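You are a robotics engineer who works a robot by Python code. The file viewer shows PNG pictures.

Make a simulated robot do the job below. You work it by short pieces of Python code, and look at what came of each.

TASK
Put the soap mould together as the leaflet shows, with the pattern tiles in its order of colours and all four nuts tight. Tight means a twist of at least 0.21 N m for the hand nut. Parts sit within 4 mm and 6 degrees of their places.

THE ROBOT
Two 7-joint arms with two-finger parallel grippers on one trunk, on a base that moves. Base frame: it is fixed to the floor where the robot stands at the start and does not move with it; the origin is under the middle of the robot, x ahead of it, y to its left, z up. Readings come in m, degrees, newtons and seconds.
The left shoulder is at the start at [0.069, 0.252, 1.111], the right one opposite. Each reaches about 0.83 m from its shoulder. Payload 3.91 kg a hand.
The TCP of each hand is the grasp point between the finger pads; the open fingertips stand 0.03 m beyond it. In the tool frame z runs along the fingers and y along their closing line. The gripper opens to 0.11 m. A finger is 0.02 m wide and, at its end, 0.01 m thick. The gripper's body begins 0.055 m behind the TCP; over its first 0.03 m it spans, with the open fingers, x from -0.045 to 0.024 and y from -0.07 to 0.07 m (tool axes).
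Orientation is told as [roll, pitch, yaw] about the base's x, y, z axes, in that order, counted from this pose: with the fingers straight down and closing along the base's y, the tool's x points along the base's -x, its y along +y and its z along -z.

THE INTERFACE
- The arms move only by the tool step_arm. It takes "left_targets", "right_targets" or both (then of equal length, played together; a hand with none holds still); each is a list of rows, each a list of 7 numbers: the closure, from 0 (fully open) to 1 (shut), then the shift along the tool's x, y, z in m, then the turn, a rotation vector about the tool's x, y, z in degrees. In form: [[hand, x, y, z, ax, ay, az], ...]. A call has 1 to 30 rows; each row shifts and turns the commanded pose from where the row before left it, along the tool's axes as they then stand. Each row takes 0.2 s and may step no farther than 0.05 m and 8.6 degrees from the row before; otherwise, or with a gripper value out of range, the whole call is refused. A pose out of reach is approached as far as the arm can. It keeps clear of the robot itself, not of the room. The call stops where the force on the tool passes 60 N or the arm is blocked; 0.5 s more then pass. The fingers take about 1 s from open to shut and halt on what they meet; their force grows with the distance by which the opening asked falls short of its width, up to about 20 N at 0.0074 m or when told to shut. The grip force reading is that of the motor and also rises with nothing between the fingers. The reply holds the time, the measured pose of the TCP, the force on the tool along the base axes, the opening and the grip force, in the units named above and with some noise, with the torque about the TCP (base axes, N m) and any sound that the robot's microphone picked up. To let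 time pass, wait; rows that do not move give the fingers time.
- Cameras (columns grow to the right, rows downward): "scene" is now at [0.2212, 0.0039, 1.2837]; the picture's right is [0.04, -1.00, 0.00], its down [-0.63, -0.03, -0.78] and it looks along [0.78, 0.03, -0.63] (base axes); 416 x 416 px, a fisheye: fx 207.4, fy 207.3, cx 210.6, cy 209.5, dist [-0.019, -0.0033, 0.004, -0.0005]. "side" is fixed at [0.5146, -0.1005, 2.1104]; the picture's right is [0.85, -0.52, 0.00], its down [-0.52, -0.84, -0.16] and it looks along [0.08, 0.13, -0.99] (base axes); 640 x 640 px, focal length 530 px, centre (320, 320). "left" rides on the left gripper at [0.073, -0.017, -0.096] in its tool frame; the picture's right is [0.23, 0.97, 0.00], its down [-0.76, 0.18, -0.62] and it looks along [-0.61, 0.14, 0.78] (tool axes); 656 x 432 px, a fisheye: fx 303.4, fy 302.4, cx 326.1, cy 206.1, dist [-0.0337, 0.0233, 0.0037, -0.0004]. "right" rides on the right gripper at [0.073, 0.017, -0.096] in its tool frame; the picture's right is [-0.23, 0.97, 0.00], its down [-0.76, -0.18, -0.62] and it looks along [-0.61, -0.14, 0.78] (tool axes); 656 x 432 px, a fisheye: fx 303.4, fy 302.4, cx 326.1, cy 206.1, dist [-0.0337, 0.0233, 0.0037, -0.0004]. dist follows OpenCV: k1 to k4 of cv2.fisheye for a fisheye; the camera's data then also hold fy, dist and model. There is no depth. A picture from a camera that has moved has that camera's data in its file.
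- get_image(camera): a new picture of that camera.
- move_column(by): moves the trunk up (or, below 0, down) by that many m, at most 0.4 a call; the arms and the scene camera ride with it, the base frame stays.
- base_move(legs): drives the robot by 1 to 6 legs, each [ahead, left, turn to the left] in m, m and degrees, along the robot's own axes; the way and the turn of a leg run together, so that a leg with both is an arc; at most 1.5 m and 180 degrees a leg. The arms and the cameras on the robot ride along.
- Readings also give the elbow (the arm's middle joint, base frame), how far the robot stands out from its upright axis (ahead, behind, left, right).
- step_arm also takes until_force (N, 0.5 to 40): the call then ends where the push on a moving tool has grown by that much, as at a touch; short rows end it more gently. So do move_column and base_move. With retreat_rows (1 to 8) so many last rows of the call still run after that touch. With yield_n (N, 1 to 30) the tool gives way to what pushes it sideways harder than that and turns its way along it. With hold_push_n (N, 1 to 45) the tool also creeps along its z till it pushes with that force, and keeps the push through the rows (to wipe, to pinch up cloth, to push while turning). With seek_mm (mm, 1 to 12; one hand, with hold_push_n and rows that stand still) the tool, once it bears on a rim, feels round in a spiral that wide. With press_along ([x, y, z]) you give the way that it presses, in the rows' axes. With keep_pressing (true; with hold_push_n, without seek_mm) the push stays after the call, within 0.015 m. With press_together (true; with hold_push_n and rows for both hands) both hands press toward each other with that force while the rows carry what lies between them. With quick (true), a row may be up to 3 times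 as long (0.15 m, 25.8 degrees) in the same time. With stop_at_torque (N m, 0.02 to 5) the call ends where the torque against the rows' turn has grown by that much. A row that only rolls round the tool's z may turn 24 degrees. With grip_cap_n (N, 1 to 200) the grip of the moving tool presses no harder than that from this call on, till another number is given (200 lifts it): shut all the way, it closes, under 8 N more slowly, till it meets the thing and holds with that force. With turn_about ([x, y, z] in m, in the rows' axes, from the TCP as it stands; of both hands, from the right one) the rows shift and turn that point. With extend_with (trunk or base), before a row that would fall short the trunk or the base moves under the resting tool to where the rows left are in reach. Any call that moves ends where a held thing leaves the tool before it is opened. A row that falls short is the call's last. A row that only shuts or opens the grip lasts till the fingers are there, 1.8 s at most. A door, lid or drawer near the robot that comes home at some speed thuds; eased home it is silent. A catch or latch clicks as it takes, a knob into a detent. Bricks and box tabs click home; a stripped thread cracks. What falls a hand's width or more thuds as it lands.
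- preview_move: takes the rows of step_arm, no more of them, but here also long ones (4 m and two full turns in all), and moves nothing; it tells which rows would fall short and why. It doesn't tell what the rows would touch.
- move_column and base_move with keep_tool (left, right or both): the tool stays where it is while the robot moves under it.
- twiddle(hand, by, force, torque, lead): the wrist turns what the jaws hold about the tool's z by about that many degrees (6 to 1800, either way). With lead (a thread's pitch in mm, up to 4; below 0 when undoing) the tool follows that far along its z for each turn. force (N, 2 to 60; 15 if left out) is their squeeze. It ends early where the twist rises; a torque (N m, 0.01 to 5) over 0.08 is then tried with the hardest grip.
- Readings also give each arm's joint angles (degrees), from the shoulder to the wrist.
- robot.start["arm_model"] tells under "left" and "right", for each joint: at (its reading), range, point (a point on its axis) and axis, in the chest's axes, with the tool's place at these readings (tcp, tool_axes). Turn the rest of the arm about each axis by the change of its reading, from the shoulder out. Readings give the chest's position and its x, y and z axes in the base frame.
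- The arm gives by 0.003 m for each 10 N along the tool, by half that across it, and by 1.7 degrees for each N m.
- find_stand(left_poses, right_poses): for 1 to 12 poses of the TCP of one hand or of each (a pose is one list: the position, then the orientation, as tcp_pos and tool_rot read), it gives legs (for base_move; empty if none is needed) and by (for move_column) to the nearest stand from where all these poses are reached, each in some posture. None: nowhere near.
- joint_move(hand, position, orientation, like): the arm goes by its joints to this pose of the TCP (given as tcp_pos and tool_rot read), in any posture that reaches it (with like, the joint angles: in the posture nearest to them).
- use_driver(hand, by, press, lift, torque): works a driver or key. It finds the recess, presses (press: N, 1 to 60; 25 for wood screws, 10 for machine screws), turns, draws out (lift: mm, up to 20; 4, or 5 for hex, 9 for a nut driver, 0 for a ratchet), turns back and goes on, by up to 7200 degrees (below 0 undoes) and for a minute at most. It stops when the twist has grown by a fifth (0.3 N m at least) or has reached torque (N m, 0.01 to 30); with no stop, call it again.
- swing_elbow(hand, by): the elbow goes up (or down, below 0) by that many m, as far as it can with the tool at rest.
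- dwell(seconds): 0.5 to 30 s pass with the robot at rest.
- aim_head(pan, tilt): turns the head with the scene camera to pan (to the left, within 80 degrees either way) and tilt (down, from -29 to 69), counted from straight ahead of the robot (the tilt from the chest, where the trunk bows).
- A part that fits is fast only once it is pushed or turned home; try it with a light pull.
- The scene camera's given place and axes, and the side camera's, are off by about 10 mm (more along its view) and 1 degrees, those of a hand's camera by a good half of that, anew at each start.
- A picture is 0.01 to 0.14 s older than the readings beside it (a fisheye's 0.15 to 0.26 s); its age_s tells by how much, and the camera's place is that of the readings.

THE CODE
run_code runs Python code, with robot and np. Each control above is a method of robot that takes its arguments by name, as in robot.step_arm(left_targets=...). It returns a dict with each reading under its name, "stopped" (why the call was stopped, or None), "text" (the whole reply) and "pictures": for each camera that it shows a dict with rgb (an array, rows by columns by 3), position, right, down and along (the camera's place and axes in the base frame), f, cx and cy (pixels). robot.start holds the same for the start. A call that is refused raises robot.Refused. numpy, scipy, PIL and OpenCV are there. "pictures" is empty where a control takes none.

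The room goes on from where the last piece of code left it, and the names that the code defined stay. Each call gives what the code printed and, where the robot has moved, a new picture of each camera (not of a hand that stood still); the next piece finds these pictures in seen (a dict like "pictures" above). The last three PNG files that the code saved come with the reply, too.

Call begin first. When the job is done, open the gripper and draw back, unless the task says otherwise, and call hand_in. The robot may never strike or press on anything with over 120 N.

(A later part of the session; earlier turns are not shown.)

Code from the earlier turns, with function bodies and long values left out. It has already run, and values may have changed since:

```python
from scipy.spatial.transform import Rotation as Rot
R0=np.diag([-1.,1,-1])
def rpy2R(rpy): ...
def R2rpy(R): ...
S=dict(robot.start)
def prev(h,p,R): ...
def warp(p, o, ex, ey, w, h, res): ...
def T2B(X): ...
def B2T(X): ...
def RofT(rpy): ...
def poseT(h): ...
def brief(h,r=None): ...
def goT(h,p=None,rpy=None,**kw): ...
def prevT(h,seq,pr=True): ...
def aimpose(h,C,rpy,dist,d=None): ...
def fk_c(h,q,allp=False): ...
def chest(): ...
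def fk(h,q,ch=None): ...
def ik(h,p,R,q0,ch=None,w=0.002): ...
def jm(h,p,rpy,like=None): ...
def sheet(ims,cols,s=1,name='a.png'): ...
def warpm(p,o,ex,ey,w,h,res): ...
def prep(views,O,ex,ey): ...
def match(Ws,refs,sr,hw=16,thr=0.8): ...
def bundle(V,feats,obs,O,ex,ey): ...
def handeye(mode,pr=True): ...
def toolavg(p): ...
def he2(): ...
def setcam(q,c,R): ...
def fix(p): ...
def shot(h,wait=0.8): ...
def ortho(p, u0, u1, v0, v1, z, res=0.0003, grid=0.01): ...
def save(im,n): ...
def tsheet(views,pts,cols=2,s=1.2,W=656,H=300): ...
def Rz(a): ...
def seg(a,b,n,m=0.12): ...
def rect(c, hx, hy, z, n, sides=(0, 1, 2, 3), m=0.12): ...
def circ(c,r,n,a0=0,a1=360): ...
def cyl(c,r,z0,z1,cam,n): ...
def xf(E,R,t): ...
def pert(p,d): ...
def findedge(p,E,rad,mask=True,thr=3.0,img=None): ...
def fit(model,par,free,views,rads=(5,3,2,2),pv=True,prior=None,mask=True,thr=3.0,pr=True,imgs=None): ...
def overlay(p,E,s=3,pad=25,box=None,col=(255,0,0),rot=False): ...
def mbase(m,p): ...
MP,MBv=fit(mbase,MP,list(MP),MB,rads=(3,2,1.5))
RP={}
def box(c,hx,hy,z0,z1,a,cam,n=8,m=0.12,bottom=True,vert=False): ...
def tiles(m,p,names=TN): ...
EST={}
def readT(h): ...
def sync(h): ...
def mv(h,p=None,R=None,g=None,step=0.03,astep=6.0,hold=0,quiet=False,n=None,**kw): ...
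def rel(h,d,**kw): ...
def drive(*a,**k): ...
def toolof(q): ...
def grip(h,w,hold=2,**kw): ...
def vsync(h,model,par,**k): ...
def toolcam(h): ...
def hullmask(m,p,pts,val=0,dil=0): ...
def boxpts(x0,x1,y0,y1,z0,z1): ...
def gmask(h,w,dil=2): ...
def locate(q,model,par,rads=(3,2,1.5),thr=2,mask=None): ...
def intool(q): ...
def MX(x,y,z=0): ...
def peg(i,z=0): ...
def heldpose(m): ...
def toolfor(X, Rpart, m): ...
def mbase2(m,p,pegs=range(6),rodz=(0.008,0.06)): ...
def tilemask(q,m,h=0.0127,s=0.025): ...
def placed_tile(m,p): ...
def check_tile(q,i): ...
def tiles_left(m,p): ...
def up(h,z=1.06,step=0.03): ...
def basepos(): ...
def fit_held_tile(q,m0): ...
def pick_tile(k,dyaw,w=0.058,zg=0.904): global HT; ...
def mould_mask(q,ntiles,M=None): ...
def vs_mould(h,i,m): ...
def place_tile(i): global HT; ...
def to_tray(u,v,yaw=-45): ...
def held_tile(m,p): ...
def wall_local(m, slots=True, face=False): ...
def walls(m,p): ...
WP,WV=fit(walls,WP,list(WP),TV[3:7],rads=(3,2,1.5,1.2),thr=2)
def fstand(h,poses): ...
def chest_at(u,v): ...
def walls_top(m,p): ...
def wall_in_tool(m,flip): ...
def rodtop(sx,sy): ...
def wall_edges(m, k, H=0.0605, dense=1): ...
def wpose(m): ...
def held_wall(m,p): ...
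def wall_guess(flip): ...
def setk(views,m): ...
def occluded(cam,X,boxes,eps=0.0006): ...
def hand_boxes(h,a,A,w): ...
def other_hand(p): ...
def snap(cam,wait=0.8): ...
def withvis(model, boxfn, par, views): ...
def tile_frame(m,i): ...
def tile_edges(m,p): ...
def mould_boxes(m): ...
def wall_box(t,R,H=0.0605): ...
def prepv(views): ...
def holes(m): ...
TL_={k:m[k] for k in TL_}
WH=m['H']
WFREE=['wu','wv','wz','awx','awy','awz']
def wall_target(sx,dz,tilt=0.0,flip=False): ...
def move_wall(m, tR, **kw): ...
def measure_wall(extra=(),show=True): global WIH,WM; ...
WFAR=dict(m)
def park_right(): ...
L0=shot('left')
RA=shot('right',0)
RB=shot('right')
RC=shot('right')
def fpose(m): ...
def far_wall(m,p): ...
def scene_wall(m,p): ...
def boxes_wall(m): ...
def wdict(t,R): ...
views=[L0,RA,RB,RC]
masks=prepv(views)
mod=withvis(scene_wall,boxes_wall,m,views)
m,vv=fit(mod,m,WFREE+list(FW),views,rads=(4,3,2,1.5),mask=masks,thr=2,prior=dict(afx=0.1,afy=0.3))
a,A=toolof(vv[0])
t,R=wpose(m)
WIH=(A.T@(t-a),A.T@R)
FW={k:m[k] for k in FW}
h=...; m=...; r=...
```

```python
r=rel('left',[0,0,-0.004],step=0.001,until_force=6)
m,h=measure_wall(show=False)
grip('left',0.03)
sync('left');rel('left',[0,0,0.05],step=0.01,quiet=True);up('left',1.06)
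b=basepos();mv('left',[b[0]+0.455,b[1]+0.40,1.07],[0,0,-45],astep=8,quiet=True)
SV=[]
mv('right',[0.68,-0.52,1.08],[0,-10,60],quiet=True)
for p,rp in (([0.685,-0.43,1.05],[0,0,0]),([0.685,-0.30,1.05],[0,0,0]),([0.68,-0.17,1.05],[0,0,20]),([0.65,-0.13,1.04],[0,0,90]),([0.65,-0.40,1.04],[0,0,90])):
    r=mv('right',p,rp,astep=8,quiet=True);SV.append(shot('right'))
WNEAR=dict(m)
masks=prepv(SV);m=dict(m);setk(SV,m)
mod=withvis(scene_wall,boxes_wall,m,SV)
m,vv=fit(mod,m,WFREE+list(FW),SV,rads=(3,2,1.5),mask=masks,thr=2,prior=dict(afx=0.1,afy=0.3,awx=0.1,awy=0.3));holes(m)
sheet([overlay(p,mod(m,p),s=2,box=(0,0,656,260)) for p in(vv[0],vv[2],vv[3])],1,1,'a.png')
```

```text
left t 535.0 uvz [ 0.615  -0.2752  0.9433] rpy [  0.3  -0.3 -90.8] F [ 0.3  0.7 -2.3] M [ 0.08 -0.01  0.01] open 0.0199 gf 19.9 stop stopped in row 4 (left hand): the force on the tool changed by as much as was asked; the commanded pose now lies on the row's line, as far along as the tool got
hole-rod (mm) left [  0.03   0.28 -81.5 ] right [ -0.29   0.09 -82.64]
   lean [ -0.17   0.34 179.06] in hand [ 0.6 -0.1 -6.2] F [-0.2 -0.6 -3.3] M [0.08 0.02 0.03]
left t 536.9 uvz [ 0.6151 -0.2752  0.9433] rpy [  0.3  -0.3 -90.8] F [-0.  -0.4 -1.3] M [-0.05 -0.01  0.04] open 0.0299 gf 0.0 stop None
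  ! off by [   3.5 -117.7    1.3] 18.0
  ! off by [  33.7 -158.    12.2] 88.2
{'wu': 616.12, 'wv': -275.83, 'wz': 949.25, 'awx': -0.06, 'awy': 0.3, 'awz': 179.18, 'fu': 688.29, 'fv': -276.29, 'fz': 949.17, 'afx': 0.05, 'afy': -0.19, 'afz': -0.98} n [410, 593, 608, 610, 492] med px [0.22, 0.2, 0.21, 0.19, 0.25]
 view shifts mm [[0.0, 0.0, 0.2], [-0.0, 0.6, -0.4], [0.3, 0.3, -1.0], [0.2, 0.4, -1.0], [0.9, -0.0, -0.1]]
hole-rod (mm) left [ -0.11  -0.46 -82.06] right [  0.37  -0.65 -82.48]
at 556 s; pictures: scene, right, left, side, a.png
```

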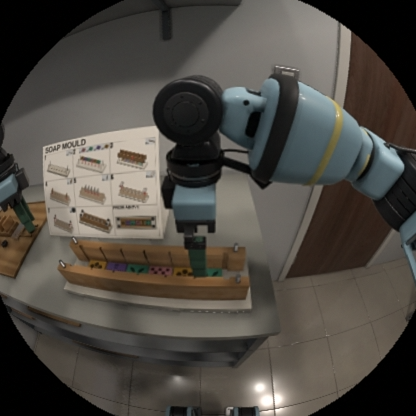

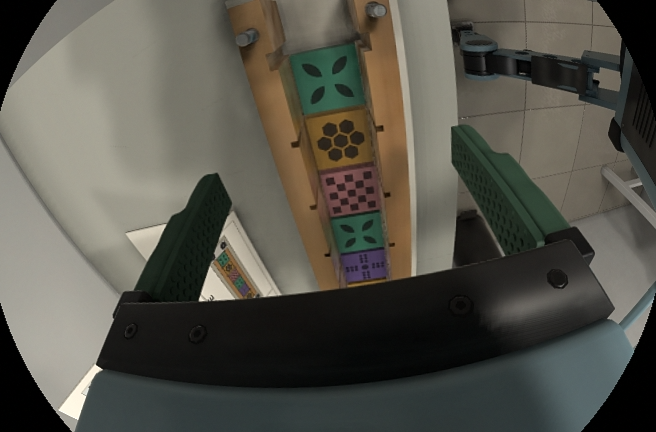

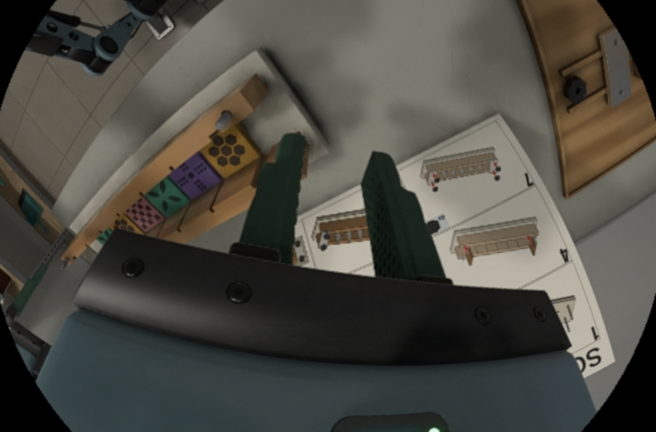

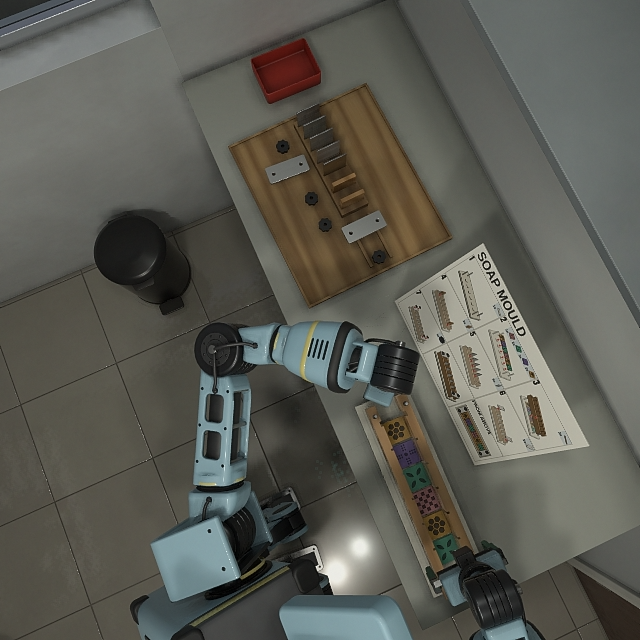

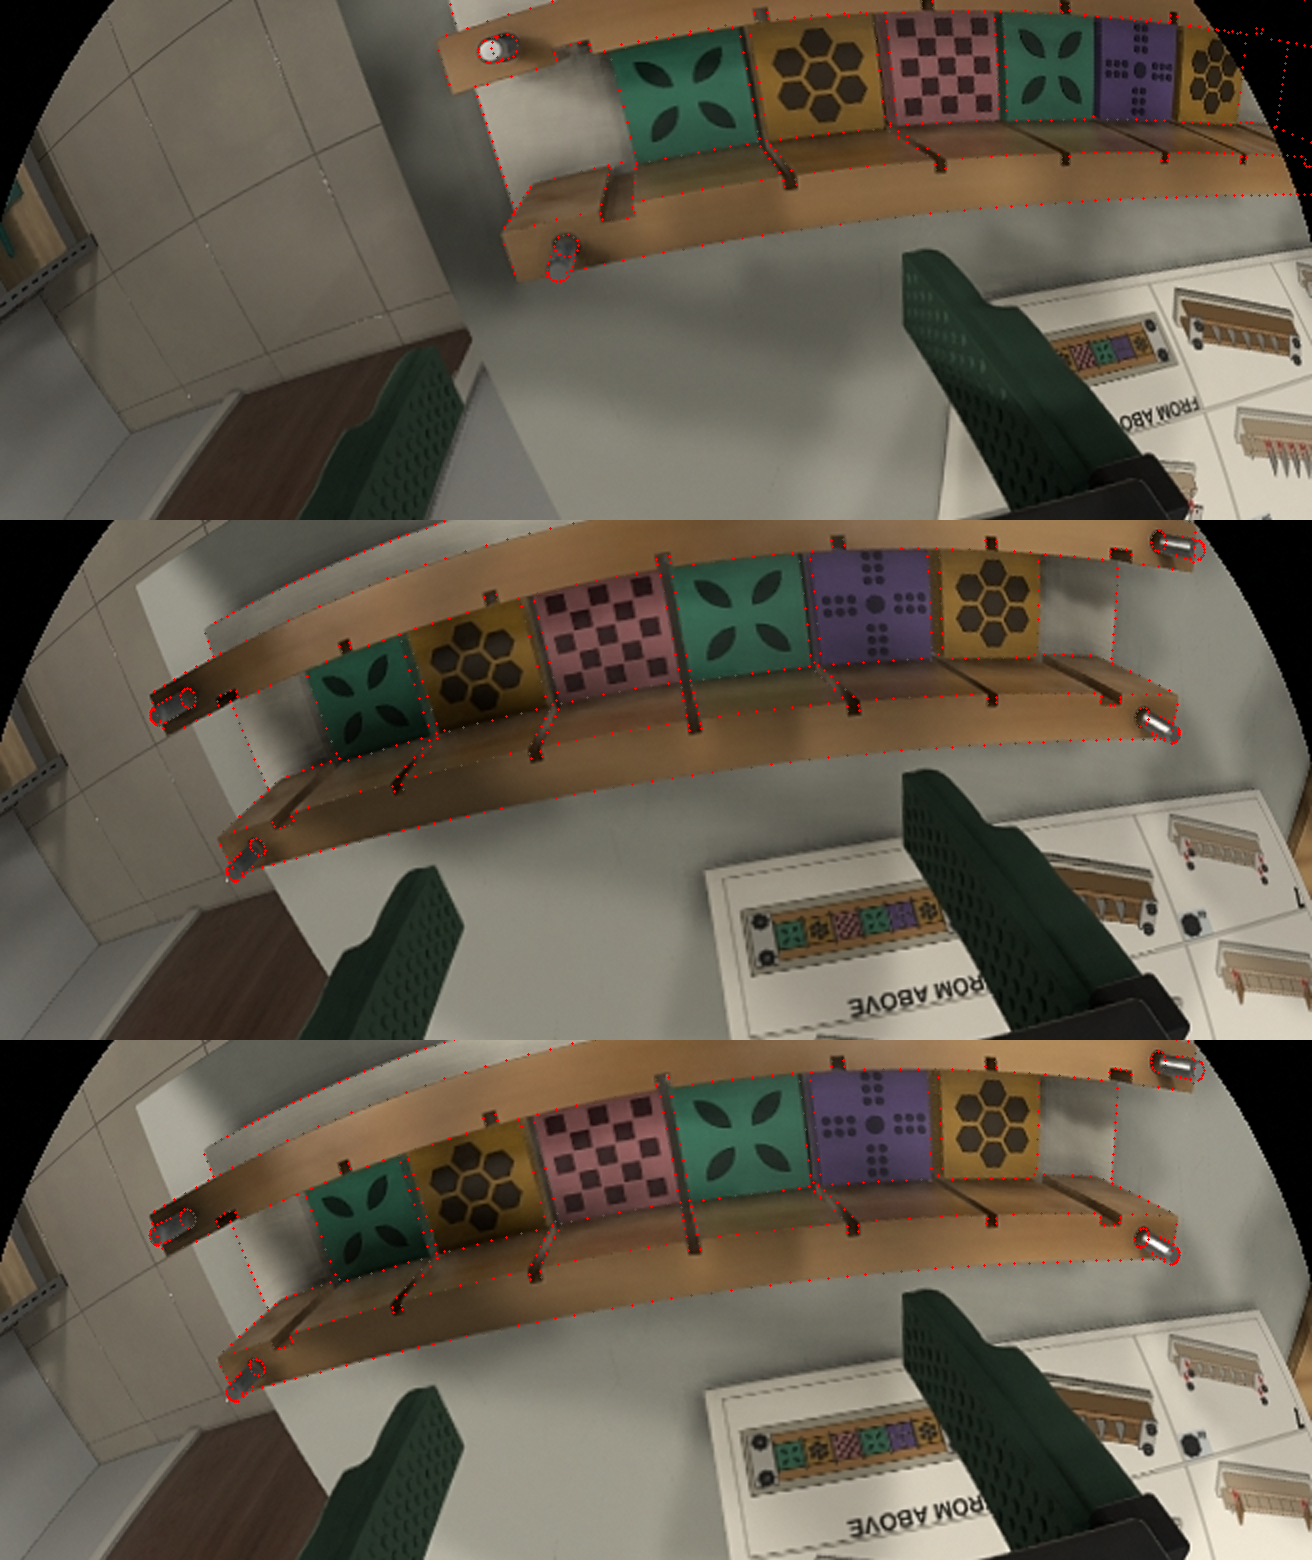

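```python
MW=dict(m)
def both_walls(mm,p):
    w=dict(WP,**{k:mm[k] for k in('sw','ew','sd','ey','sp','T')})
    return np.vstack([xf(wall_local(w),*wpose(MW)[::-1]),xf(wall_local(w),*fpose(MW)[::-1])])
ww={k:WP[k] for k in('sw','ew','sd','ey','sp','T')}
ww,_=fit(both_walls,ww,list(ww),vv,rads=(2,1.2),mask=masks,thr=2,pv=False)
save(ortho(vv[2],0.60,0.705,-0.345,-0.2,0.9492,0.0001),'a.png')
park_right()
to_tray(0.22,0.15,0)
RV=[]
for p,rp in (([0.80,0.42,1.03],[0,0,0]),([0.80,0.52,1.03],[0,0,0]),([0.80,0.61,1.03],[0,0,0]),([0.78,0.52,1.03],[0,0,-60]),([0.72,0.50,1.02],[0,-10,0])):
    r=prevT('left',[(p,rp)],pr=False)
    if 'every' not in r['text']: print(p,r['text']);continue
    mv('left',p,rp,astep=8,quiet=True);RV.append(shot('left'))
sheet([q['rgb'][:300] for q in RV],2,1.2,'b.png')
```

```text
{'sw': 4.46, 'ew': 11.46, 'sd': 4.91, 'ey': 167.46, 'sp': 54.63, 'T': 19.82} n [187, 285, 301, 300, 181] med px [0.15, 0.15, 0.16, 0.17, 0.22]
base uv [0.2202 0.1422] -8.3 stop None t 567.1
at 579 s; pictures: scene, right, left, side, a.png, b.png
```

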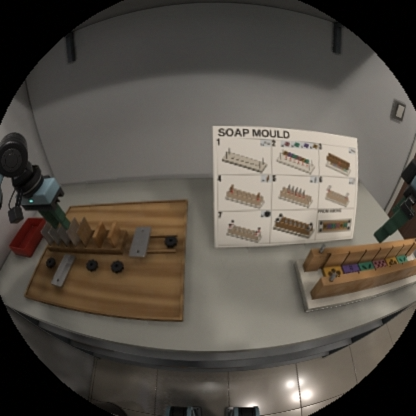

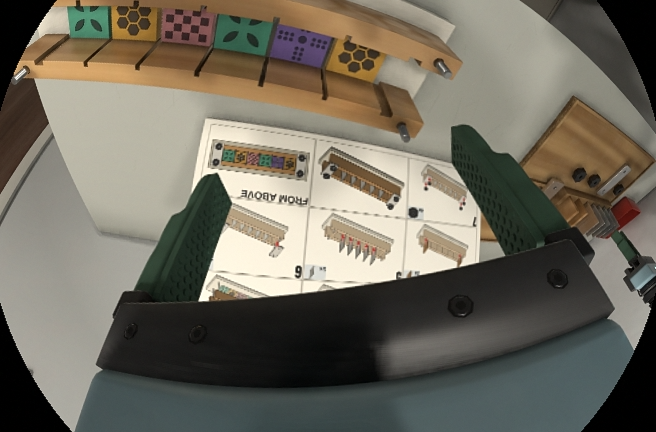

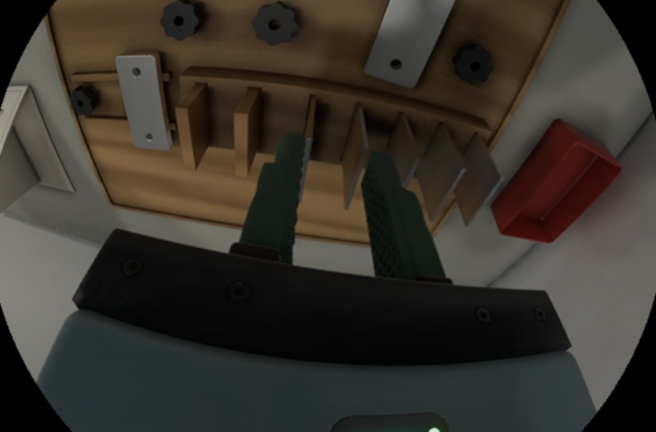

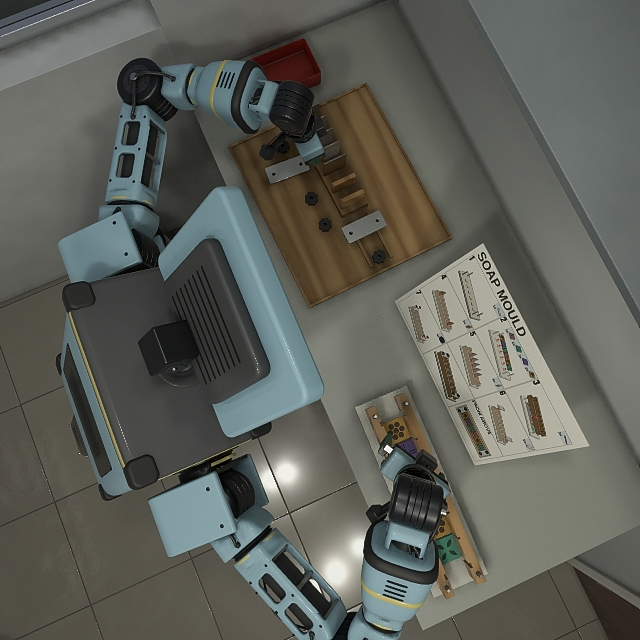

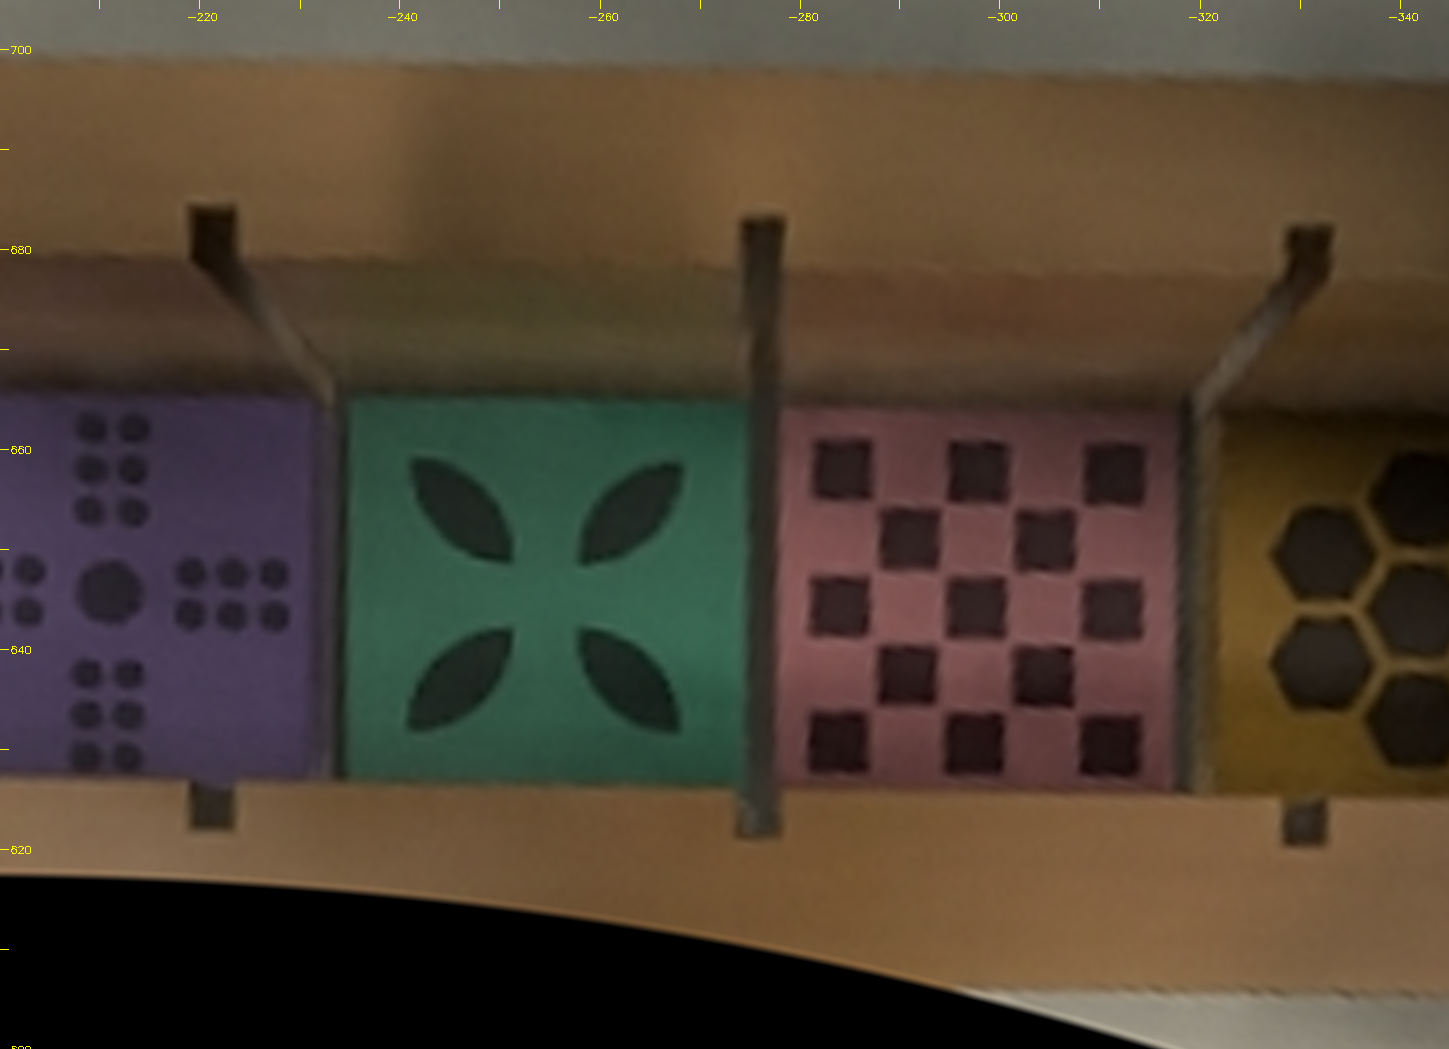

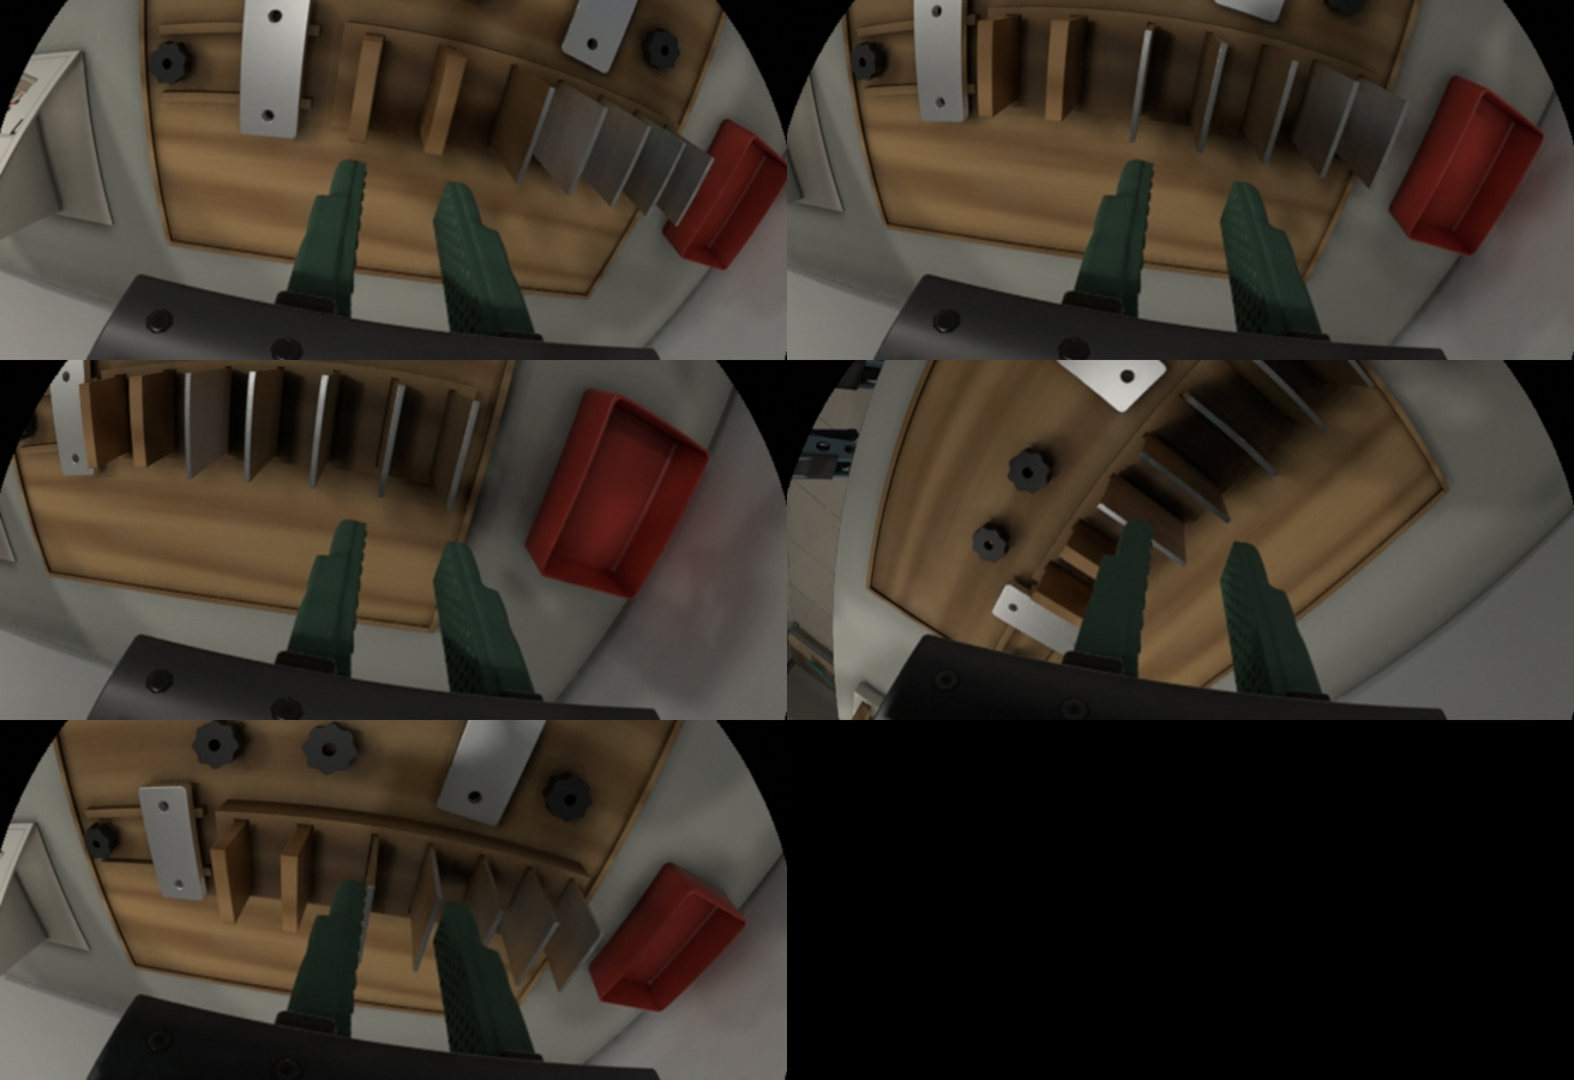

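```python
pts={'E1n':[(372,41),(985,20),(218,849)],'E1f':[(358,139),(985,115),(226,921),(91,467)],
'E2n':[(453,55),(1059,20),(289,856),(135,376)],'E2f':[(435,153),(1054,120),(290,929),(139,465)],
'D1n':[(553,88),(1149,30),(187,374),(1100,506)],'D1f':[(520,181),(1133,141),(190,477),(1184,563)],
'D2n':[(604,108),(1224,42),(252,372),(1141,454)],'D2f':[(569,194),(1200,151),(248,481),(1227,519)],
'D3n':[(649,127),(1295,62),(325,375),(1186,396)],'D3f':[(613,205),(1265,163),(313,486),(1274,473)],
'D4n':[(684,143),(1356,81),(402,385)],'D4f':[(650,214),(1324,176),(381,495),(1323,428)],
'D5n':[(712,158),(1405,100),(476,402)],'D5f':[(680,223),(1371,187),(449,507),(1369,386)]}
for k,v in pts.items():
    RP[k],e=tsheet(RV,v);print(k,RP[k],e)
RK=dict(zE=0.931,zD=0.945,WE=0.06,WD=0.06,tE=0.01,tD=0.003)
RN=['E1','E2','D1','D2','D3','D4','D5']
for k in RN:
    a,b_=RP[k+'n'],RP[k+'f'];RK['u'+k],RK['v'+k]=(a+b_)[:2]/2;RK['a'+k]=3.3
RK['zE']=np.mean([RP[k+e][2] for k in RN[:2] for e in 'nf']);RK['zD']=np.mean([RP[k+e][2] for k in RN[2:] for e in 'nf'])
INR=list(RN)
def rack(m,p):
    out=[]
    for k in INR:
        t=k[0];E=np.vstack([rect([0,0],m['W'+t]/2,m['t'+t]/2,m['z'+t],(3 if t=='E' else 1,14),m=0.5 if False else 0.1,sides=(1,3)),
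            seg([-m['W'+t]/2,-m['t'+t]/2,m['z'+t]],[-m['W'+t]/2,m['t'+t]/2,m['z'+t]],3,0.3 if t=='E' else 0.42),seg([m['W'+t]/2,-m['t'+t]/2,m['z'+t]],[m['W'+t]/2,m['t'+t]/2,m['z'+t]],3,0.3 if t=='E' else 0.42)])
        out.append(xf(E,Rz(m['a'+k]),np.array([m['u'+k],m['v'+k],0])))
    return np.vstack(out)
masks=prepv(RV)
RK,RVv=fit(rack,RK,list(RK),RV,rads=(2,1.5,1.2),mask=masks,thr=2)
sheet([overlay(RVv[i],rack(RK,None),s=3.5,box=(130,0,580,180)) for i in(0,1)],1,1,'a.png')
```

```text
E1n [0.752  0.3953 0.9294] 0.7
E1f [0.8095 0.3985 0.9315] 1.7
E2n [0.7497 0.4391 0.9291] 1.8
E2f [0.807  0.4439 0.9312] 1.4
D1n [0.7469 0.489  0.9494] 1.3
D1f [0.8046 0.4928 0.9487] 1.7
D2n [0.7449 0.5243 0.9479] 1.4
D2f [0.803  0.5282 0.9478] 1.6
D3n [0.7424 0.5605 0.9487] 1.6
D3f [0.8001 0.564  0.9491] 1.2
D4n [0.7404 0.5961 0.9483] 0.9
D4f [0.7971 0.5991 0.9512] 1.7
D5n [0.7385 0.6317 0.9474] 1.5
D5f [0.7947 0.6334 0.9521] 1.9
{'zE': 930.25, 'zD': 948.71, 'WE': 59.13, 'WD': 59.53, 'tE': 10.1, 'tD': 3.23, 'uE1': 781.46, 'vE1': 396.91, 'aE1': 3.13, 'uE2': 778.78, 'vE2': 441.77, 'aE2': 3.19, 'uD1': 776.16, 'vD1': 490.31, 'aD1': 3.2, 'uD2': 774.17, 'vD2': 526.18, 'aD2': 3.12, 'uD3': 772.08, 'vD3': 562.1, 'aD3': 3.28, 'uD4': 769.9, 'vD4': 597.93, 'aD4': 3.21, 'uD5': 767.81, 'vD5': 633.67, 'aD5': 3.24} n [236, 236, 238, 139, 164] med px [0.12, 0.09, 0.11, 0.14, 0.12]
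 view shifts mm [[0.4, 0.3, -0.1], [0.2, -0.3, 0.3], [-0.3, 0.4, -0.6], [-0.0, -0.4, 0.2], [-0.3, 0.0, 0.2]]
at 579 s; pictures: a.png
```

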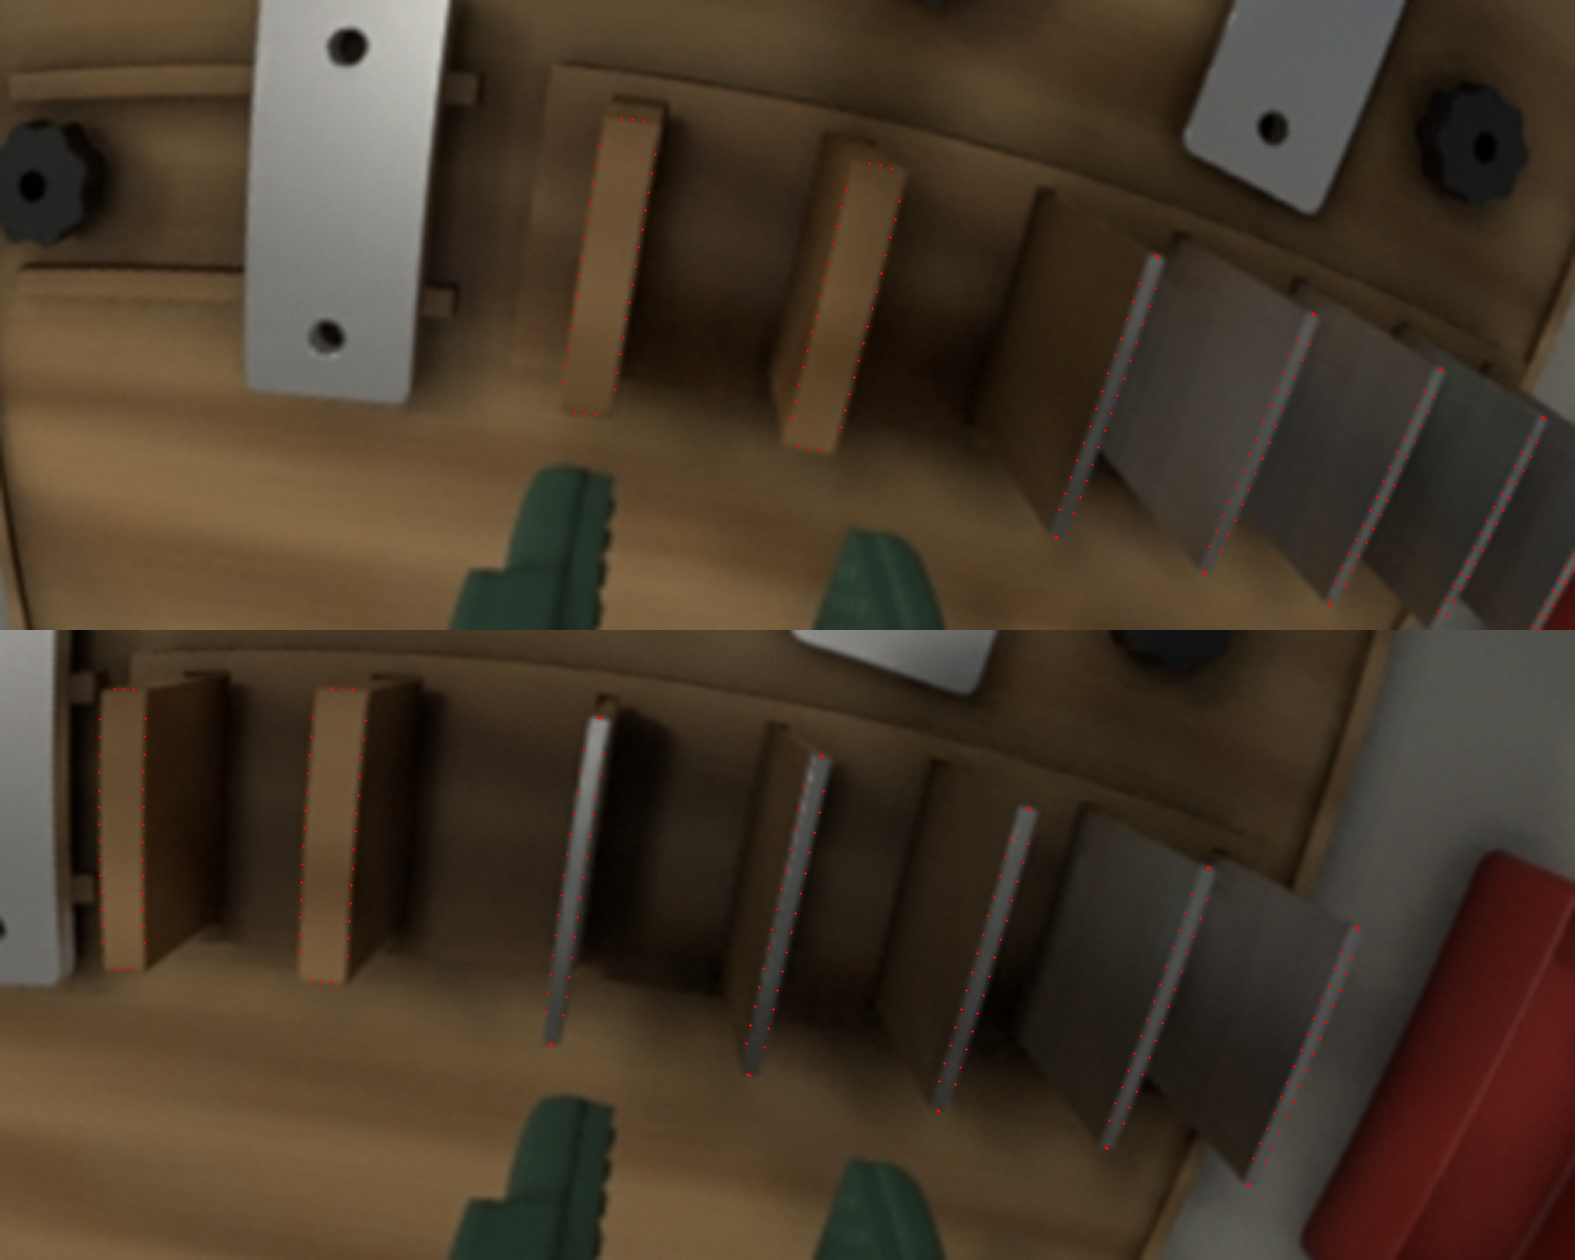

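```python
SL={'E':dict(W=0.0595,t=0.010,H=0.061),'D':dict(W=0.0597,t=0.003,H=0.0795)}
def slab_tool(m,p=None):
    # in tool axes: origin at the middle of the top face, z down
    W,t,H=m['W']/2,m['t']/2,m['H']
    E=[seg([-W,s*t,0],[W,s*t,0],24,0.03) for s in(-1,1)]
    E+=[seg([W,s*t,0],[W,s*t,H],16,0.05) for s in(-1,1)]
    n=4 if t>0.003 else 2;mm=0.25 if t>0.003 else 0.4
    E+=[seg([W,-t,0],[W,t,0],n,mm),seg([W,-t,H],[W,t,H],n,mm),seg([-W,-t,0],[-W,t,0],n,mm)]
    E+=[seg([-W,-t,H],[W,-t,H],20,0.04),seg([-W,-t,0],[-W,-t,H],14,0.05)]
    return xf(np.vstack(E),*heldpose(m)[::-1])
def slabmask(q):
    M=gmask(q['cam'],q['open'],2);return M
def fit_slab(q,m0,free=('x','y','z','ay','az','ax')):
    m,vv=fit(slab_tool,m0,list(free),[intool(q)],pv=False,mask=slabmask(q),thr=1.2,rads=(3,2,1.5),prior=dict(y=0.15,ax=0.1,az=0.1,ay=0.5,x=1.5,z=1.5,H=1.0));return m
def pick_slab(k):
    global HS
    t=k[0];c=np.array([RK['u'+k],RK['v'+k],0]);yaw=RK['a'+k];zt=RK['z'+t];w=SL[t]['t']+0.009
    mv('left',c+[0,0,1.03],[0,0,yaw],g=1-w/0.11,astep=8,quiet=True)
    mv('left',c+[0,0,max(zt+0.04,0.975)],step=0.02,quiet=True,hold=2)
    q=shot('left');a,A,v=locate(q,rack,RK,rads=(3,2,1.5));print(' vis-est',np.round((a-EST['left'][0])*1000,2),'vis-read',np.round((a-q['tp'])*1000,2));EST['left']=(a,A)
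    save(overlay(v,rack(RK,v),s=1.5,box=(0,0,656,300)),'a.png')
    assert np.linalg.norm(a[:2]-c[:2])<0.004
    mv('left',c+[0,0,zt+0.035],[0,0,yaw],quiet=True)
    r=mv('left',c+[0,0,zt],step=0.005,until_force=4);assert not r['stopped']
    r=grip('left',0);assert abs(r['left_opening']-SL[t]['t'])<0.002
    r=rel('left',[0,0,0.022],step=0.003,until_force=10);assert not r['stopped']
    INR.remove(k)
    mv('left',c+[0,0,0.949+SL[t]['H']+0.03],step=0.015)
    q=shot('left');HS=fit_slab(q,dict(SL[t],x=0,y=0,z=0,ax=0,ay=0,az=0))
    save(overlay(intool(q),slab_tool(HS),s=4),'b.png')
pick_slab('E1')
```

```text
{} n [208] med px [0.19]
 vis-est [-0.41  0.41  0.78] vis-read [ 0.27 -0.07  0.24]
left t 585.2 uvz [0.7815 0.397  0.9296] rpy [0.  0.1 3.1] F [-0.3 -0.2 -0.1] M [ 0.03 -0.04 -0.01] open 0.019 gf 0.0 stop None
left t 586.2 uvz [0.7814 0.3971 0.9297] rpy [0.1 0.  3.5] F [1.9 0.6 0.3] M [0.02 0.   0.  ] open 0.0096 gf 20.2 stop None
left t 588.2 uvz [0.7809 0.3961 0.9528] rpy [0.1 0.  3.5] F [ 0.9 -0.5 -0.3] M [0.02 0.03 0.01] open 0.0096 gf 19.7 stop None
left t 589.8 uvz [0.782  0.3967 1.0411] rpy [0.  0.  3.5] F [ 0.5 -0.5 -0.9] M [ 0.   -0.03  0.  ] open 0.0096 gf 20.1 stop None
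{'x': -0.22, 'y': 0.09, 'z': 0.73, 'ay': -0.2, 'az': 0.03, 'ax': 0.0} n [50] med px [0.2]
at 591 s; pictures: scene, left, side, a.png, b.png
```

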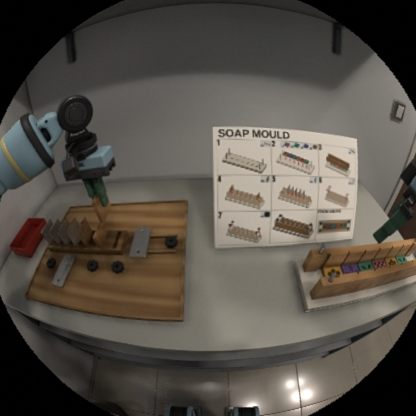

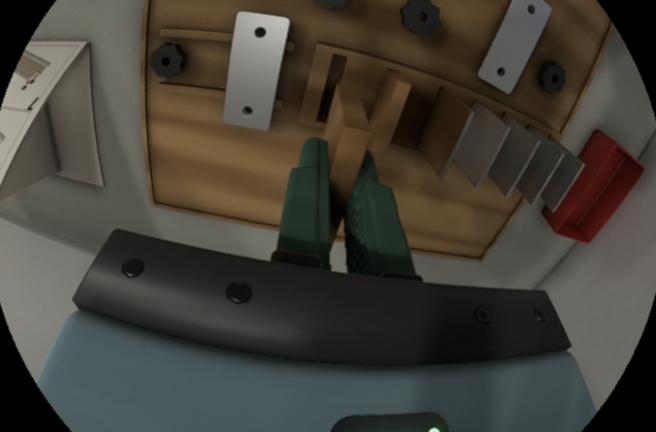

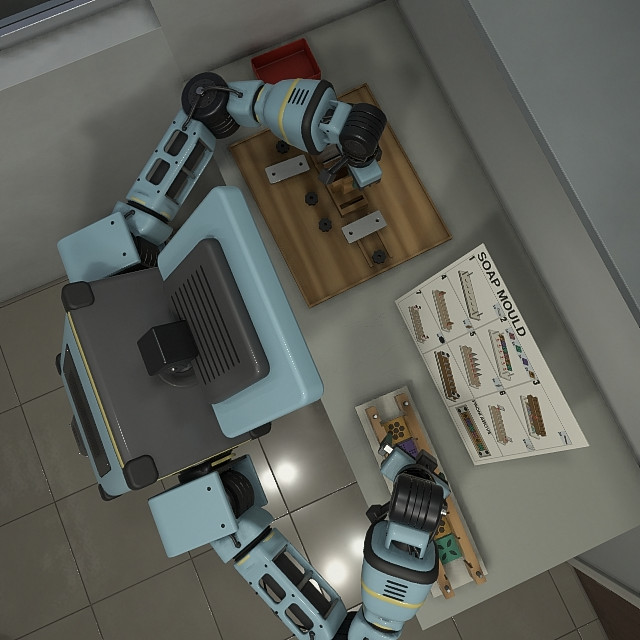

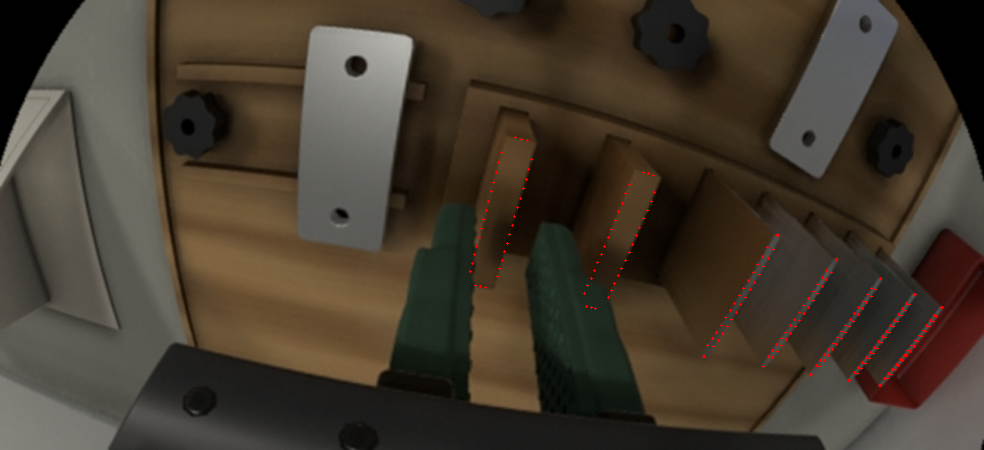

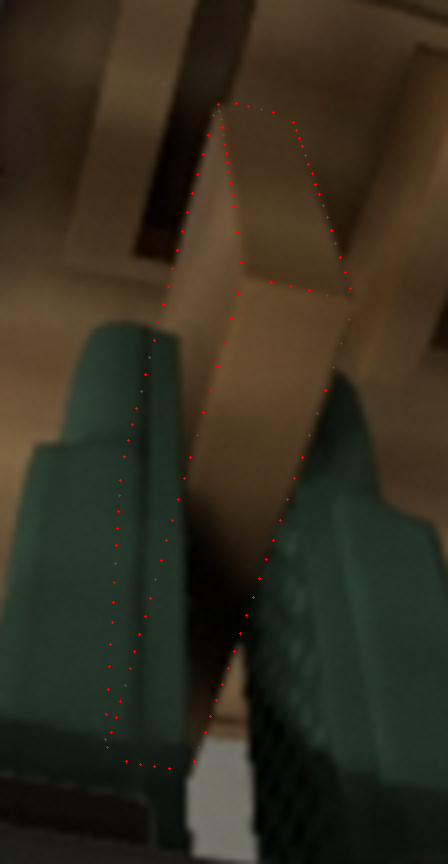

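```python
WP.update(sw=0.0044,ew=0.0114,sd=0.0049,ey=0.16746,sp=0.05462)
PLACED={}   # slot y -> (kind)
def slot_frame(y):
    a=fpose(MW);b=wpose(MW)
    pf=a[0]+a[1]@np.array([-0.0076,y,0]);pn=b[0]+b[1]@np.array([-0.0076,-y,0])
    d=pf-pn;return (pf+pn)/2,np.degrees(np.arctan2(d[1],d[0]))
def placed_edges(p):
    out=[]
    for y,(t,c,yaw) in PLACED.items():
        out.append(xf(rect([0,0],SL[t]['W']/2,SL[t]['t']/2,0,12,sides=(1,3),m=0.1),Rz(yaw),c))
    return out
def placed_boxes():
    return [(c-[0,0,SL[t]['H']/2],Rz(yaw),[SL[t]['W']/2,SL[t]['t']/2,SL[t]['H']/2]) for y,(t,c,yaw) in PLACED.items()]
def near_wall(m,p):
    t,R=wpose(m);return xf(wall_edges(WP,(Rz(MP['a']+180)).T@(p['p0']-MX(-MP['rx'],0,0.062)),WH),R,t)
def mould_now(m,p): return np.vstack([mbase2(MP,p,pegs=[],rodz=None),tile_edges(MW,p),near_wall(MW,p),far_wall(MW,p)]+placed_edges(p))
def boxes_now(m=None): return boxes_wall(MW)+placed_boxes()
def spose(m): return np.array([m['su'],m['sv'],m['sz']]),Rot.from_euler('xyz',[m['asx'],m['asy'],m['asz']],degrees=True).as_matrix()@R0
def slab_world(m,p):
    t,R=spose(m)
    if p['cam']=='left': E=slab_tool(dict(m,x=0,y=0,z=0,ax=0,ay=0,az=0))
    else:
        k=p['ks'];W,T,H=m['W']/2,m['t']/2,m['H'];sy=np.sign(k[1]);sx=np.sign(k[0])
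        E=[seg([-W,sy*T,H],[W,sy*T,H],16,0.04),seg([-W,-sy*T,0],[W,-sy*T,0],16,0.04)]
        for s in(-1,1):
            E.append(seg([s*W,(-sy if (s==sx and abs(k[0])>W) else sy)*T,0],[s*W,(-sy if (s==sx and abs(k[0])>W) else sy)*T,H],16,0.04))
        E=np.vstack(E)
    return xf(E,R,t)
def scene_slab(m,p): return np.vstack([mould_now(m,p),slab_world(m,p)])
def boxes_slab(m):
    t,R=spose(m);return boxes_now()+[(t+R@np.array([0,0,m['H']/2]),R,[m['W']/2,m['t']/2,m['H']/2])]
SFREE=['su','sv','sz','asx','asy','asz']
def measure_slab(y,useR=True,show=True):
    global HS
    Lq=shot('left');views=[Lq]+([shot('right',0)] if useR else []);masks=prepv(views)
    t,Rh=heldpose(HS);t=Lq['tp']+Lq['tR']@t;e=R2rpy(Lq['tR']@Rh)
    m=dict(W=HS['W'],t=HS['t'],H=HS['H'],su=t[0],sv=t[1],sz=t[2],asx=e[0],asy=e[1],asz=e[2])
    for p in views: p['ks']=spose(m)[1].T@(p['position']-t)
    mod=withvis(scene_slab,boxes_slab,m,views)
    m,vv=fit(mod,m,SFREE,views,rads=(3,2,1.5),mask=masks,thr=1.5,pr=False,prior=dict(su=1,sv=1,sz=1,asx=0.12,asy=0.4,asz=0.12))
    a,A=toolof(vv[0]);t,R=spose(m);tt=A.T@(t-a);e=Rot.from_matrix(A.T@R).as_euler('xyz',degrees=True)
    c,yaw=slot_frame(y);d=Rz(yaw).T@(t+R@np.array([0,0,m['H']])-c)*1000
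    lean=R2rpy(Rz(yaw).T@R)
    print(' bottom-slot mm',np.round(d,2),'lean',np.round(lean,2),'in hand',np.round(tt*1000,1),np.round(e,2),'F',np.round(B2T(S['left_contact_force']),1))
    if show: sheet([overlay(p,mod(m,p),s=2,box=(0,0,656,300)) for p in vv],1,1,'a.png')
    return m,d,lean,(a,A)
def move_slab(m,tool,y,dz,rot=True,**kw):
    t,R=spose(m);c,yaw=slot_frame(y);Rg=rpy2R([0,0,yaw]);dR=Rg@R.T if rot else np.eye(3)
    bot=t+R@np.array([0,0,m['H']]);a0=tool[0];a1=c+[0,0,dz]+dR@(a0-bot)
    if 'left' not in EST: sync('left')
    a,A=EST['left'];return mv('left',a+a1-a0,dR@A,**kw)
def carry_to(v,z=1.08,yaw=0,u=0.20):
    up('left',z);b=basepos();mv('left',[b[0]+0.455,b[1]+0.2,z],[0,0,yaw],astep=8,quiet=True);drive(u,v)
def safe_mv(h,seq,**kw):
    r=prevT(h,seq,pr=False)
    if 'every' not in r['text']: print(r['text']);return False
    for p,rp in seq: mv(h,p,rp,astep=8,quiet=True,**kw)
    return True
y=WP['ey'];c,yaw=slot_frame(y);print(c,yaw)
carry_to(c[1]-0.22)
mv('left',[c[0],c[1],1.07],[0,0,yaw],quiet=True);mv('left',c+[0,0,0.061+0.025],step=0.015)
print(safe_mv('right',[([0.65,c[1]-0.36,1.09],[0,-25,70]),([0.665,c[1]-0.17,1.04],[0,-35,90])]))
m,d,lean,tool=measure_slab(y)
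```

```text
[ 0.6548 -0.1086  0.9494] -0.23485052952631766
base uv [ 0.2022 -0.328 ] -7.8 stop None t 597.7
left t 599.3 uvz [ 0.6537 -0.1076  1.0356] rpy [-0.1  0.4 -0.3] F [-0.6  1.1 -0.1] M [-0.01  0.03  0.01] open 0.0096 gf 19.9 stop None
True
 bottom-slot mm [ 0.51  0.97 25.96] lean [-0.   -0.34 -0.12] in hand [-0.2  0.1 -0.3] [-0.02 -0.5   0.02] F [ 0.6  0.5 -1.3]
at 604 s; pictures: scene, right, left, side, a.png
```

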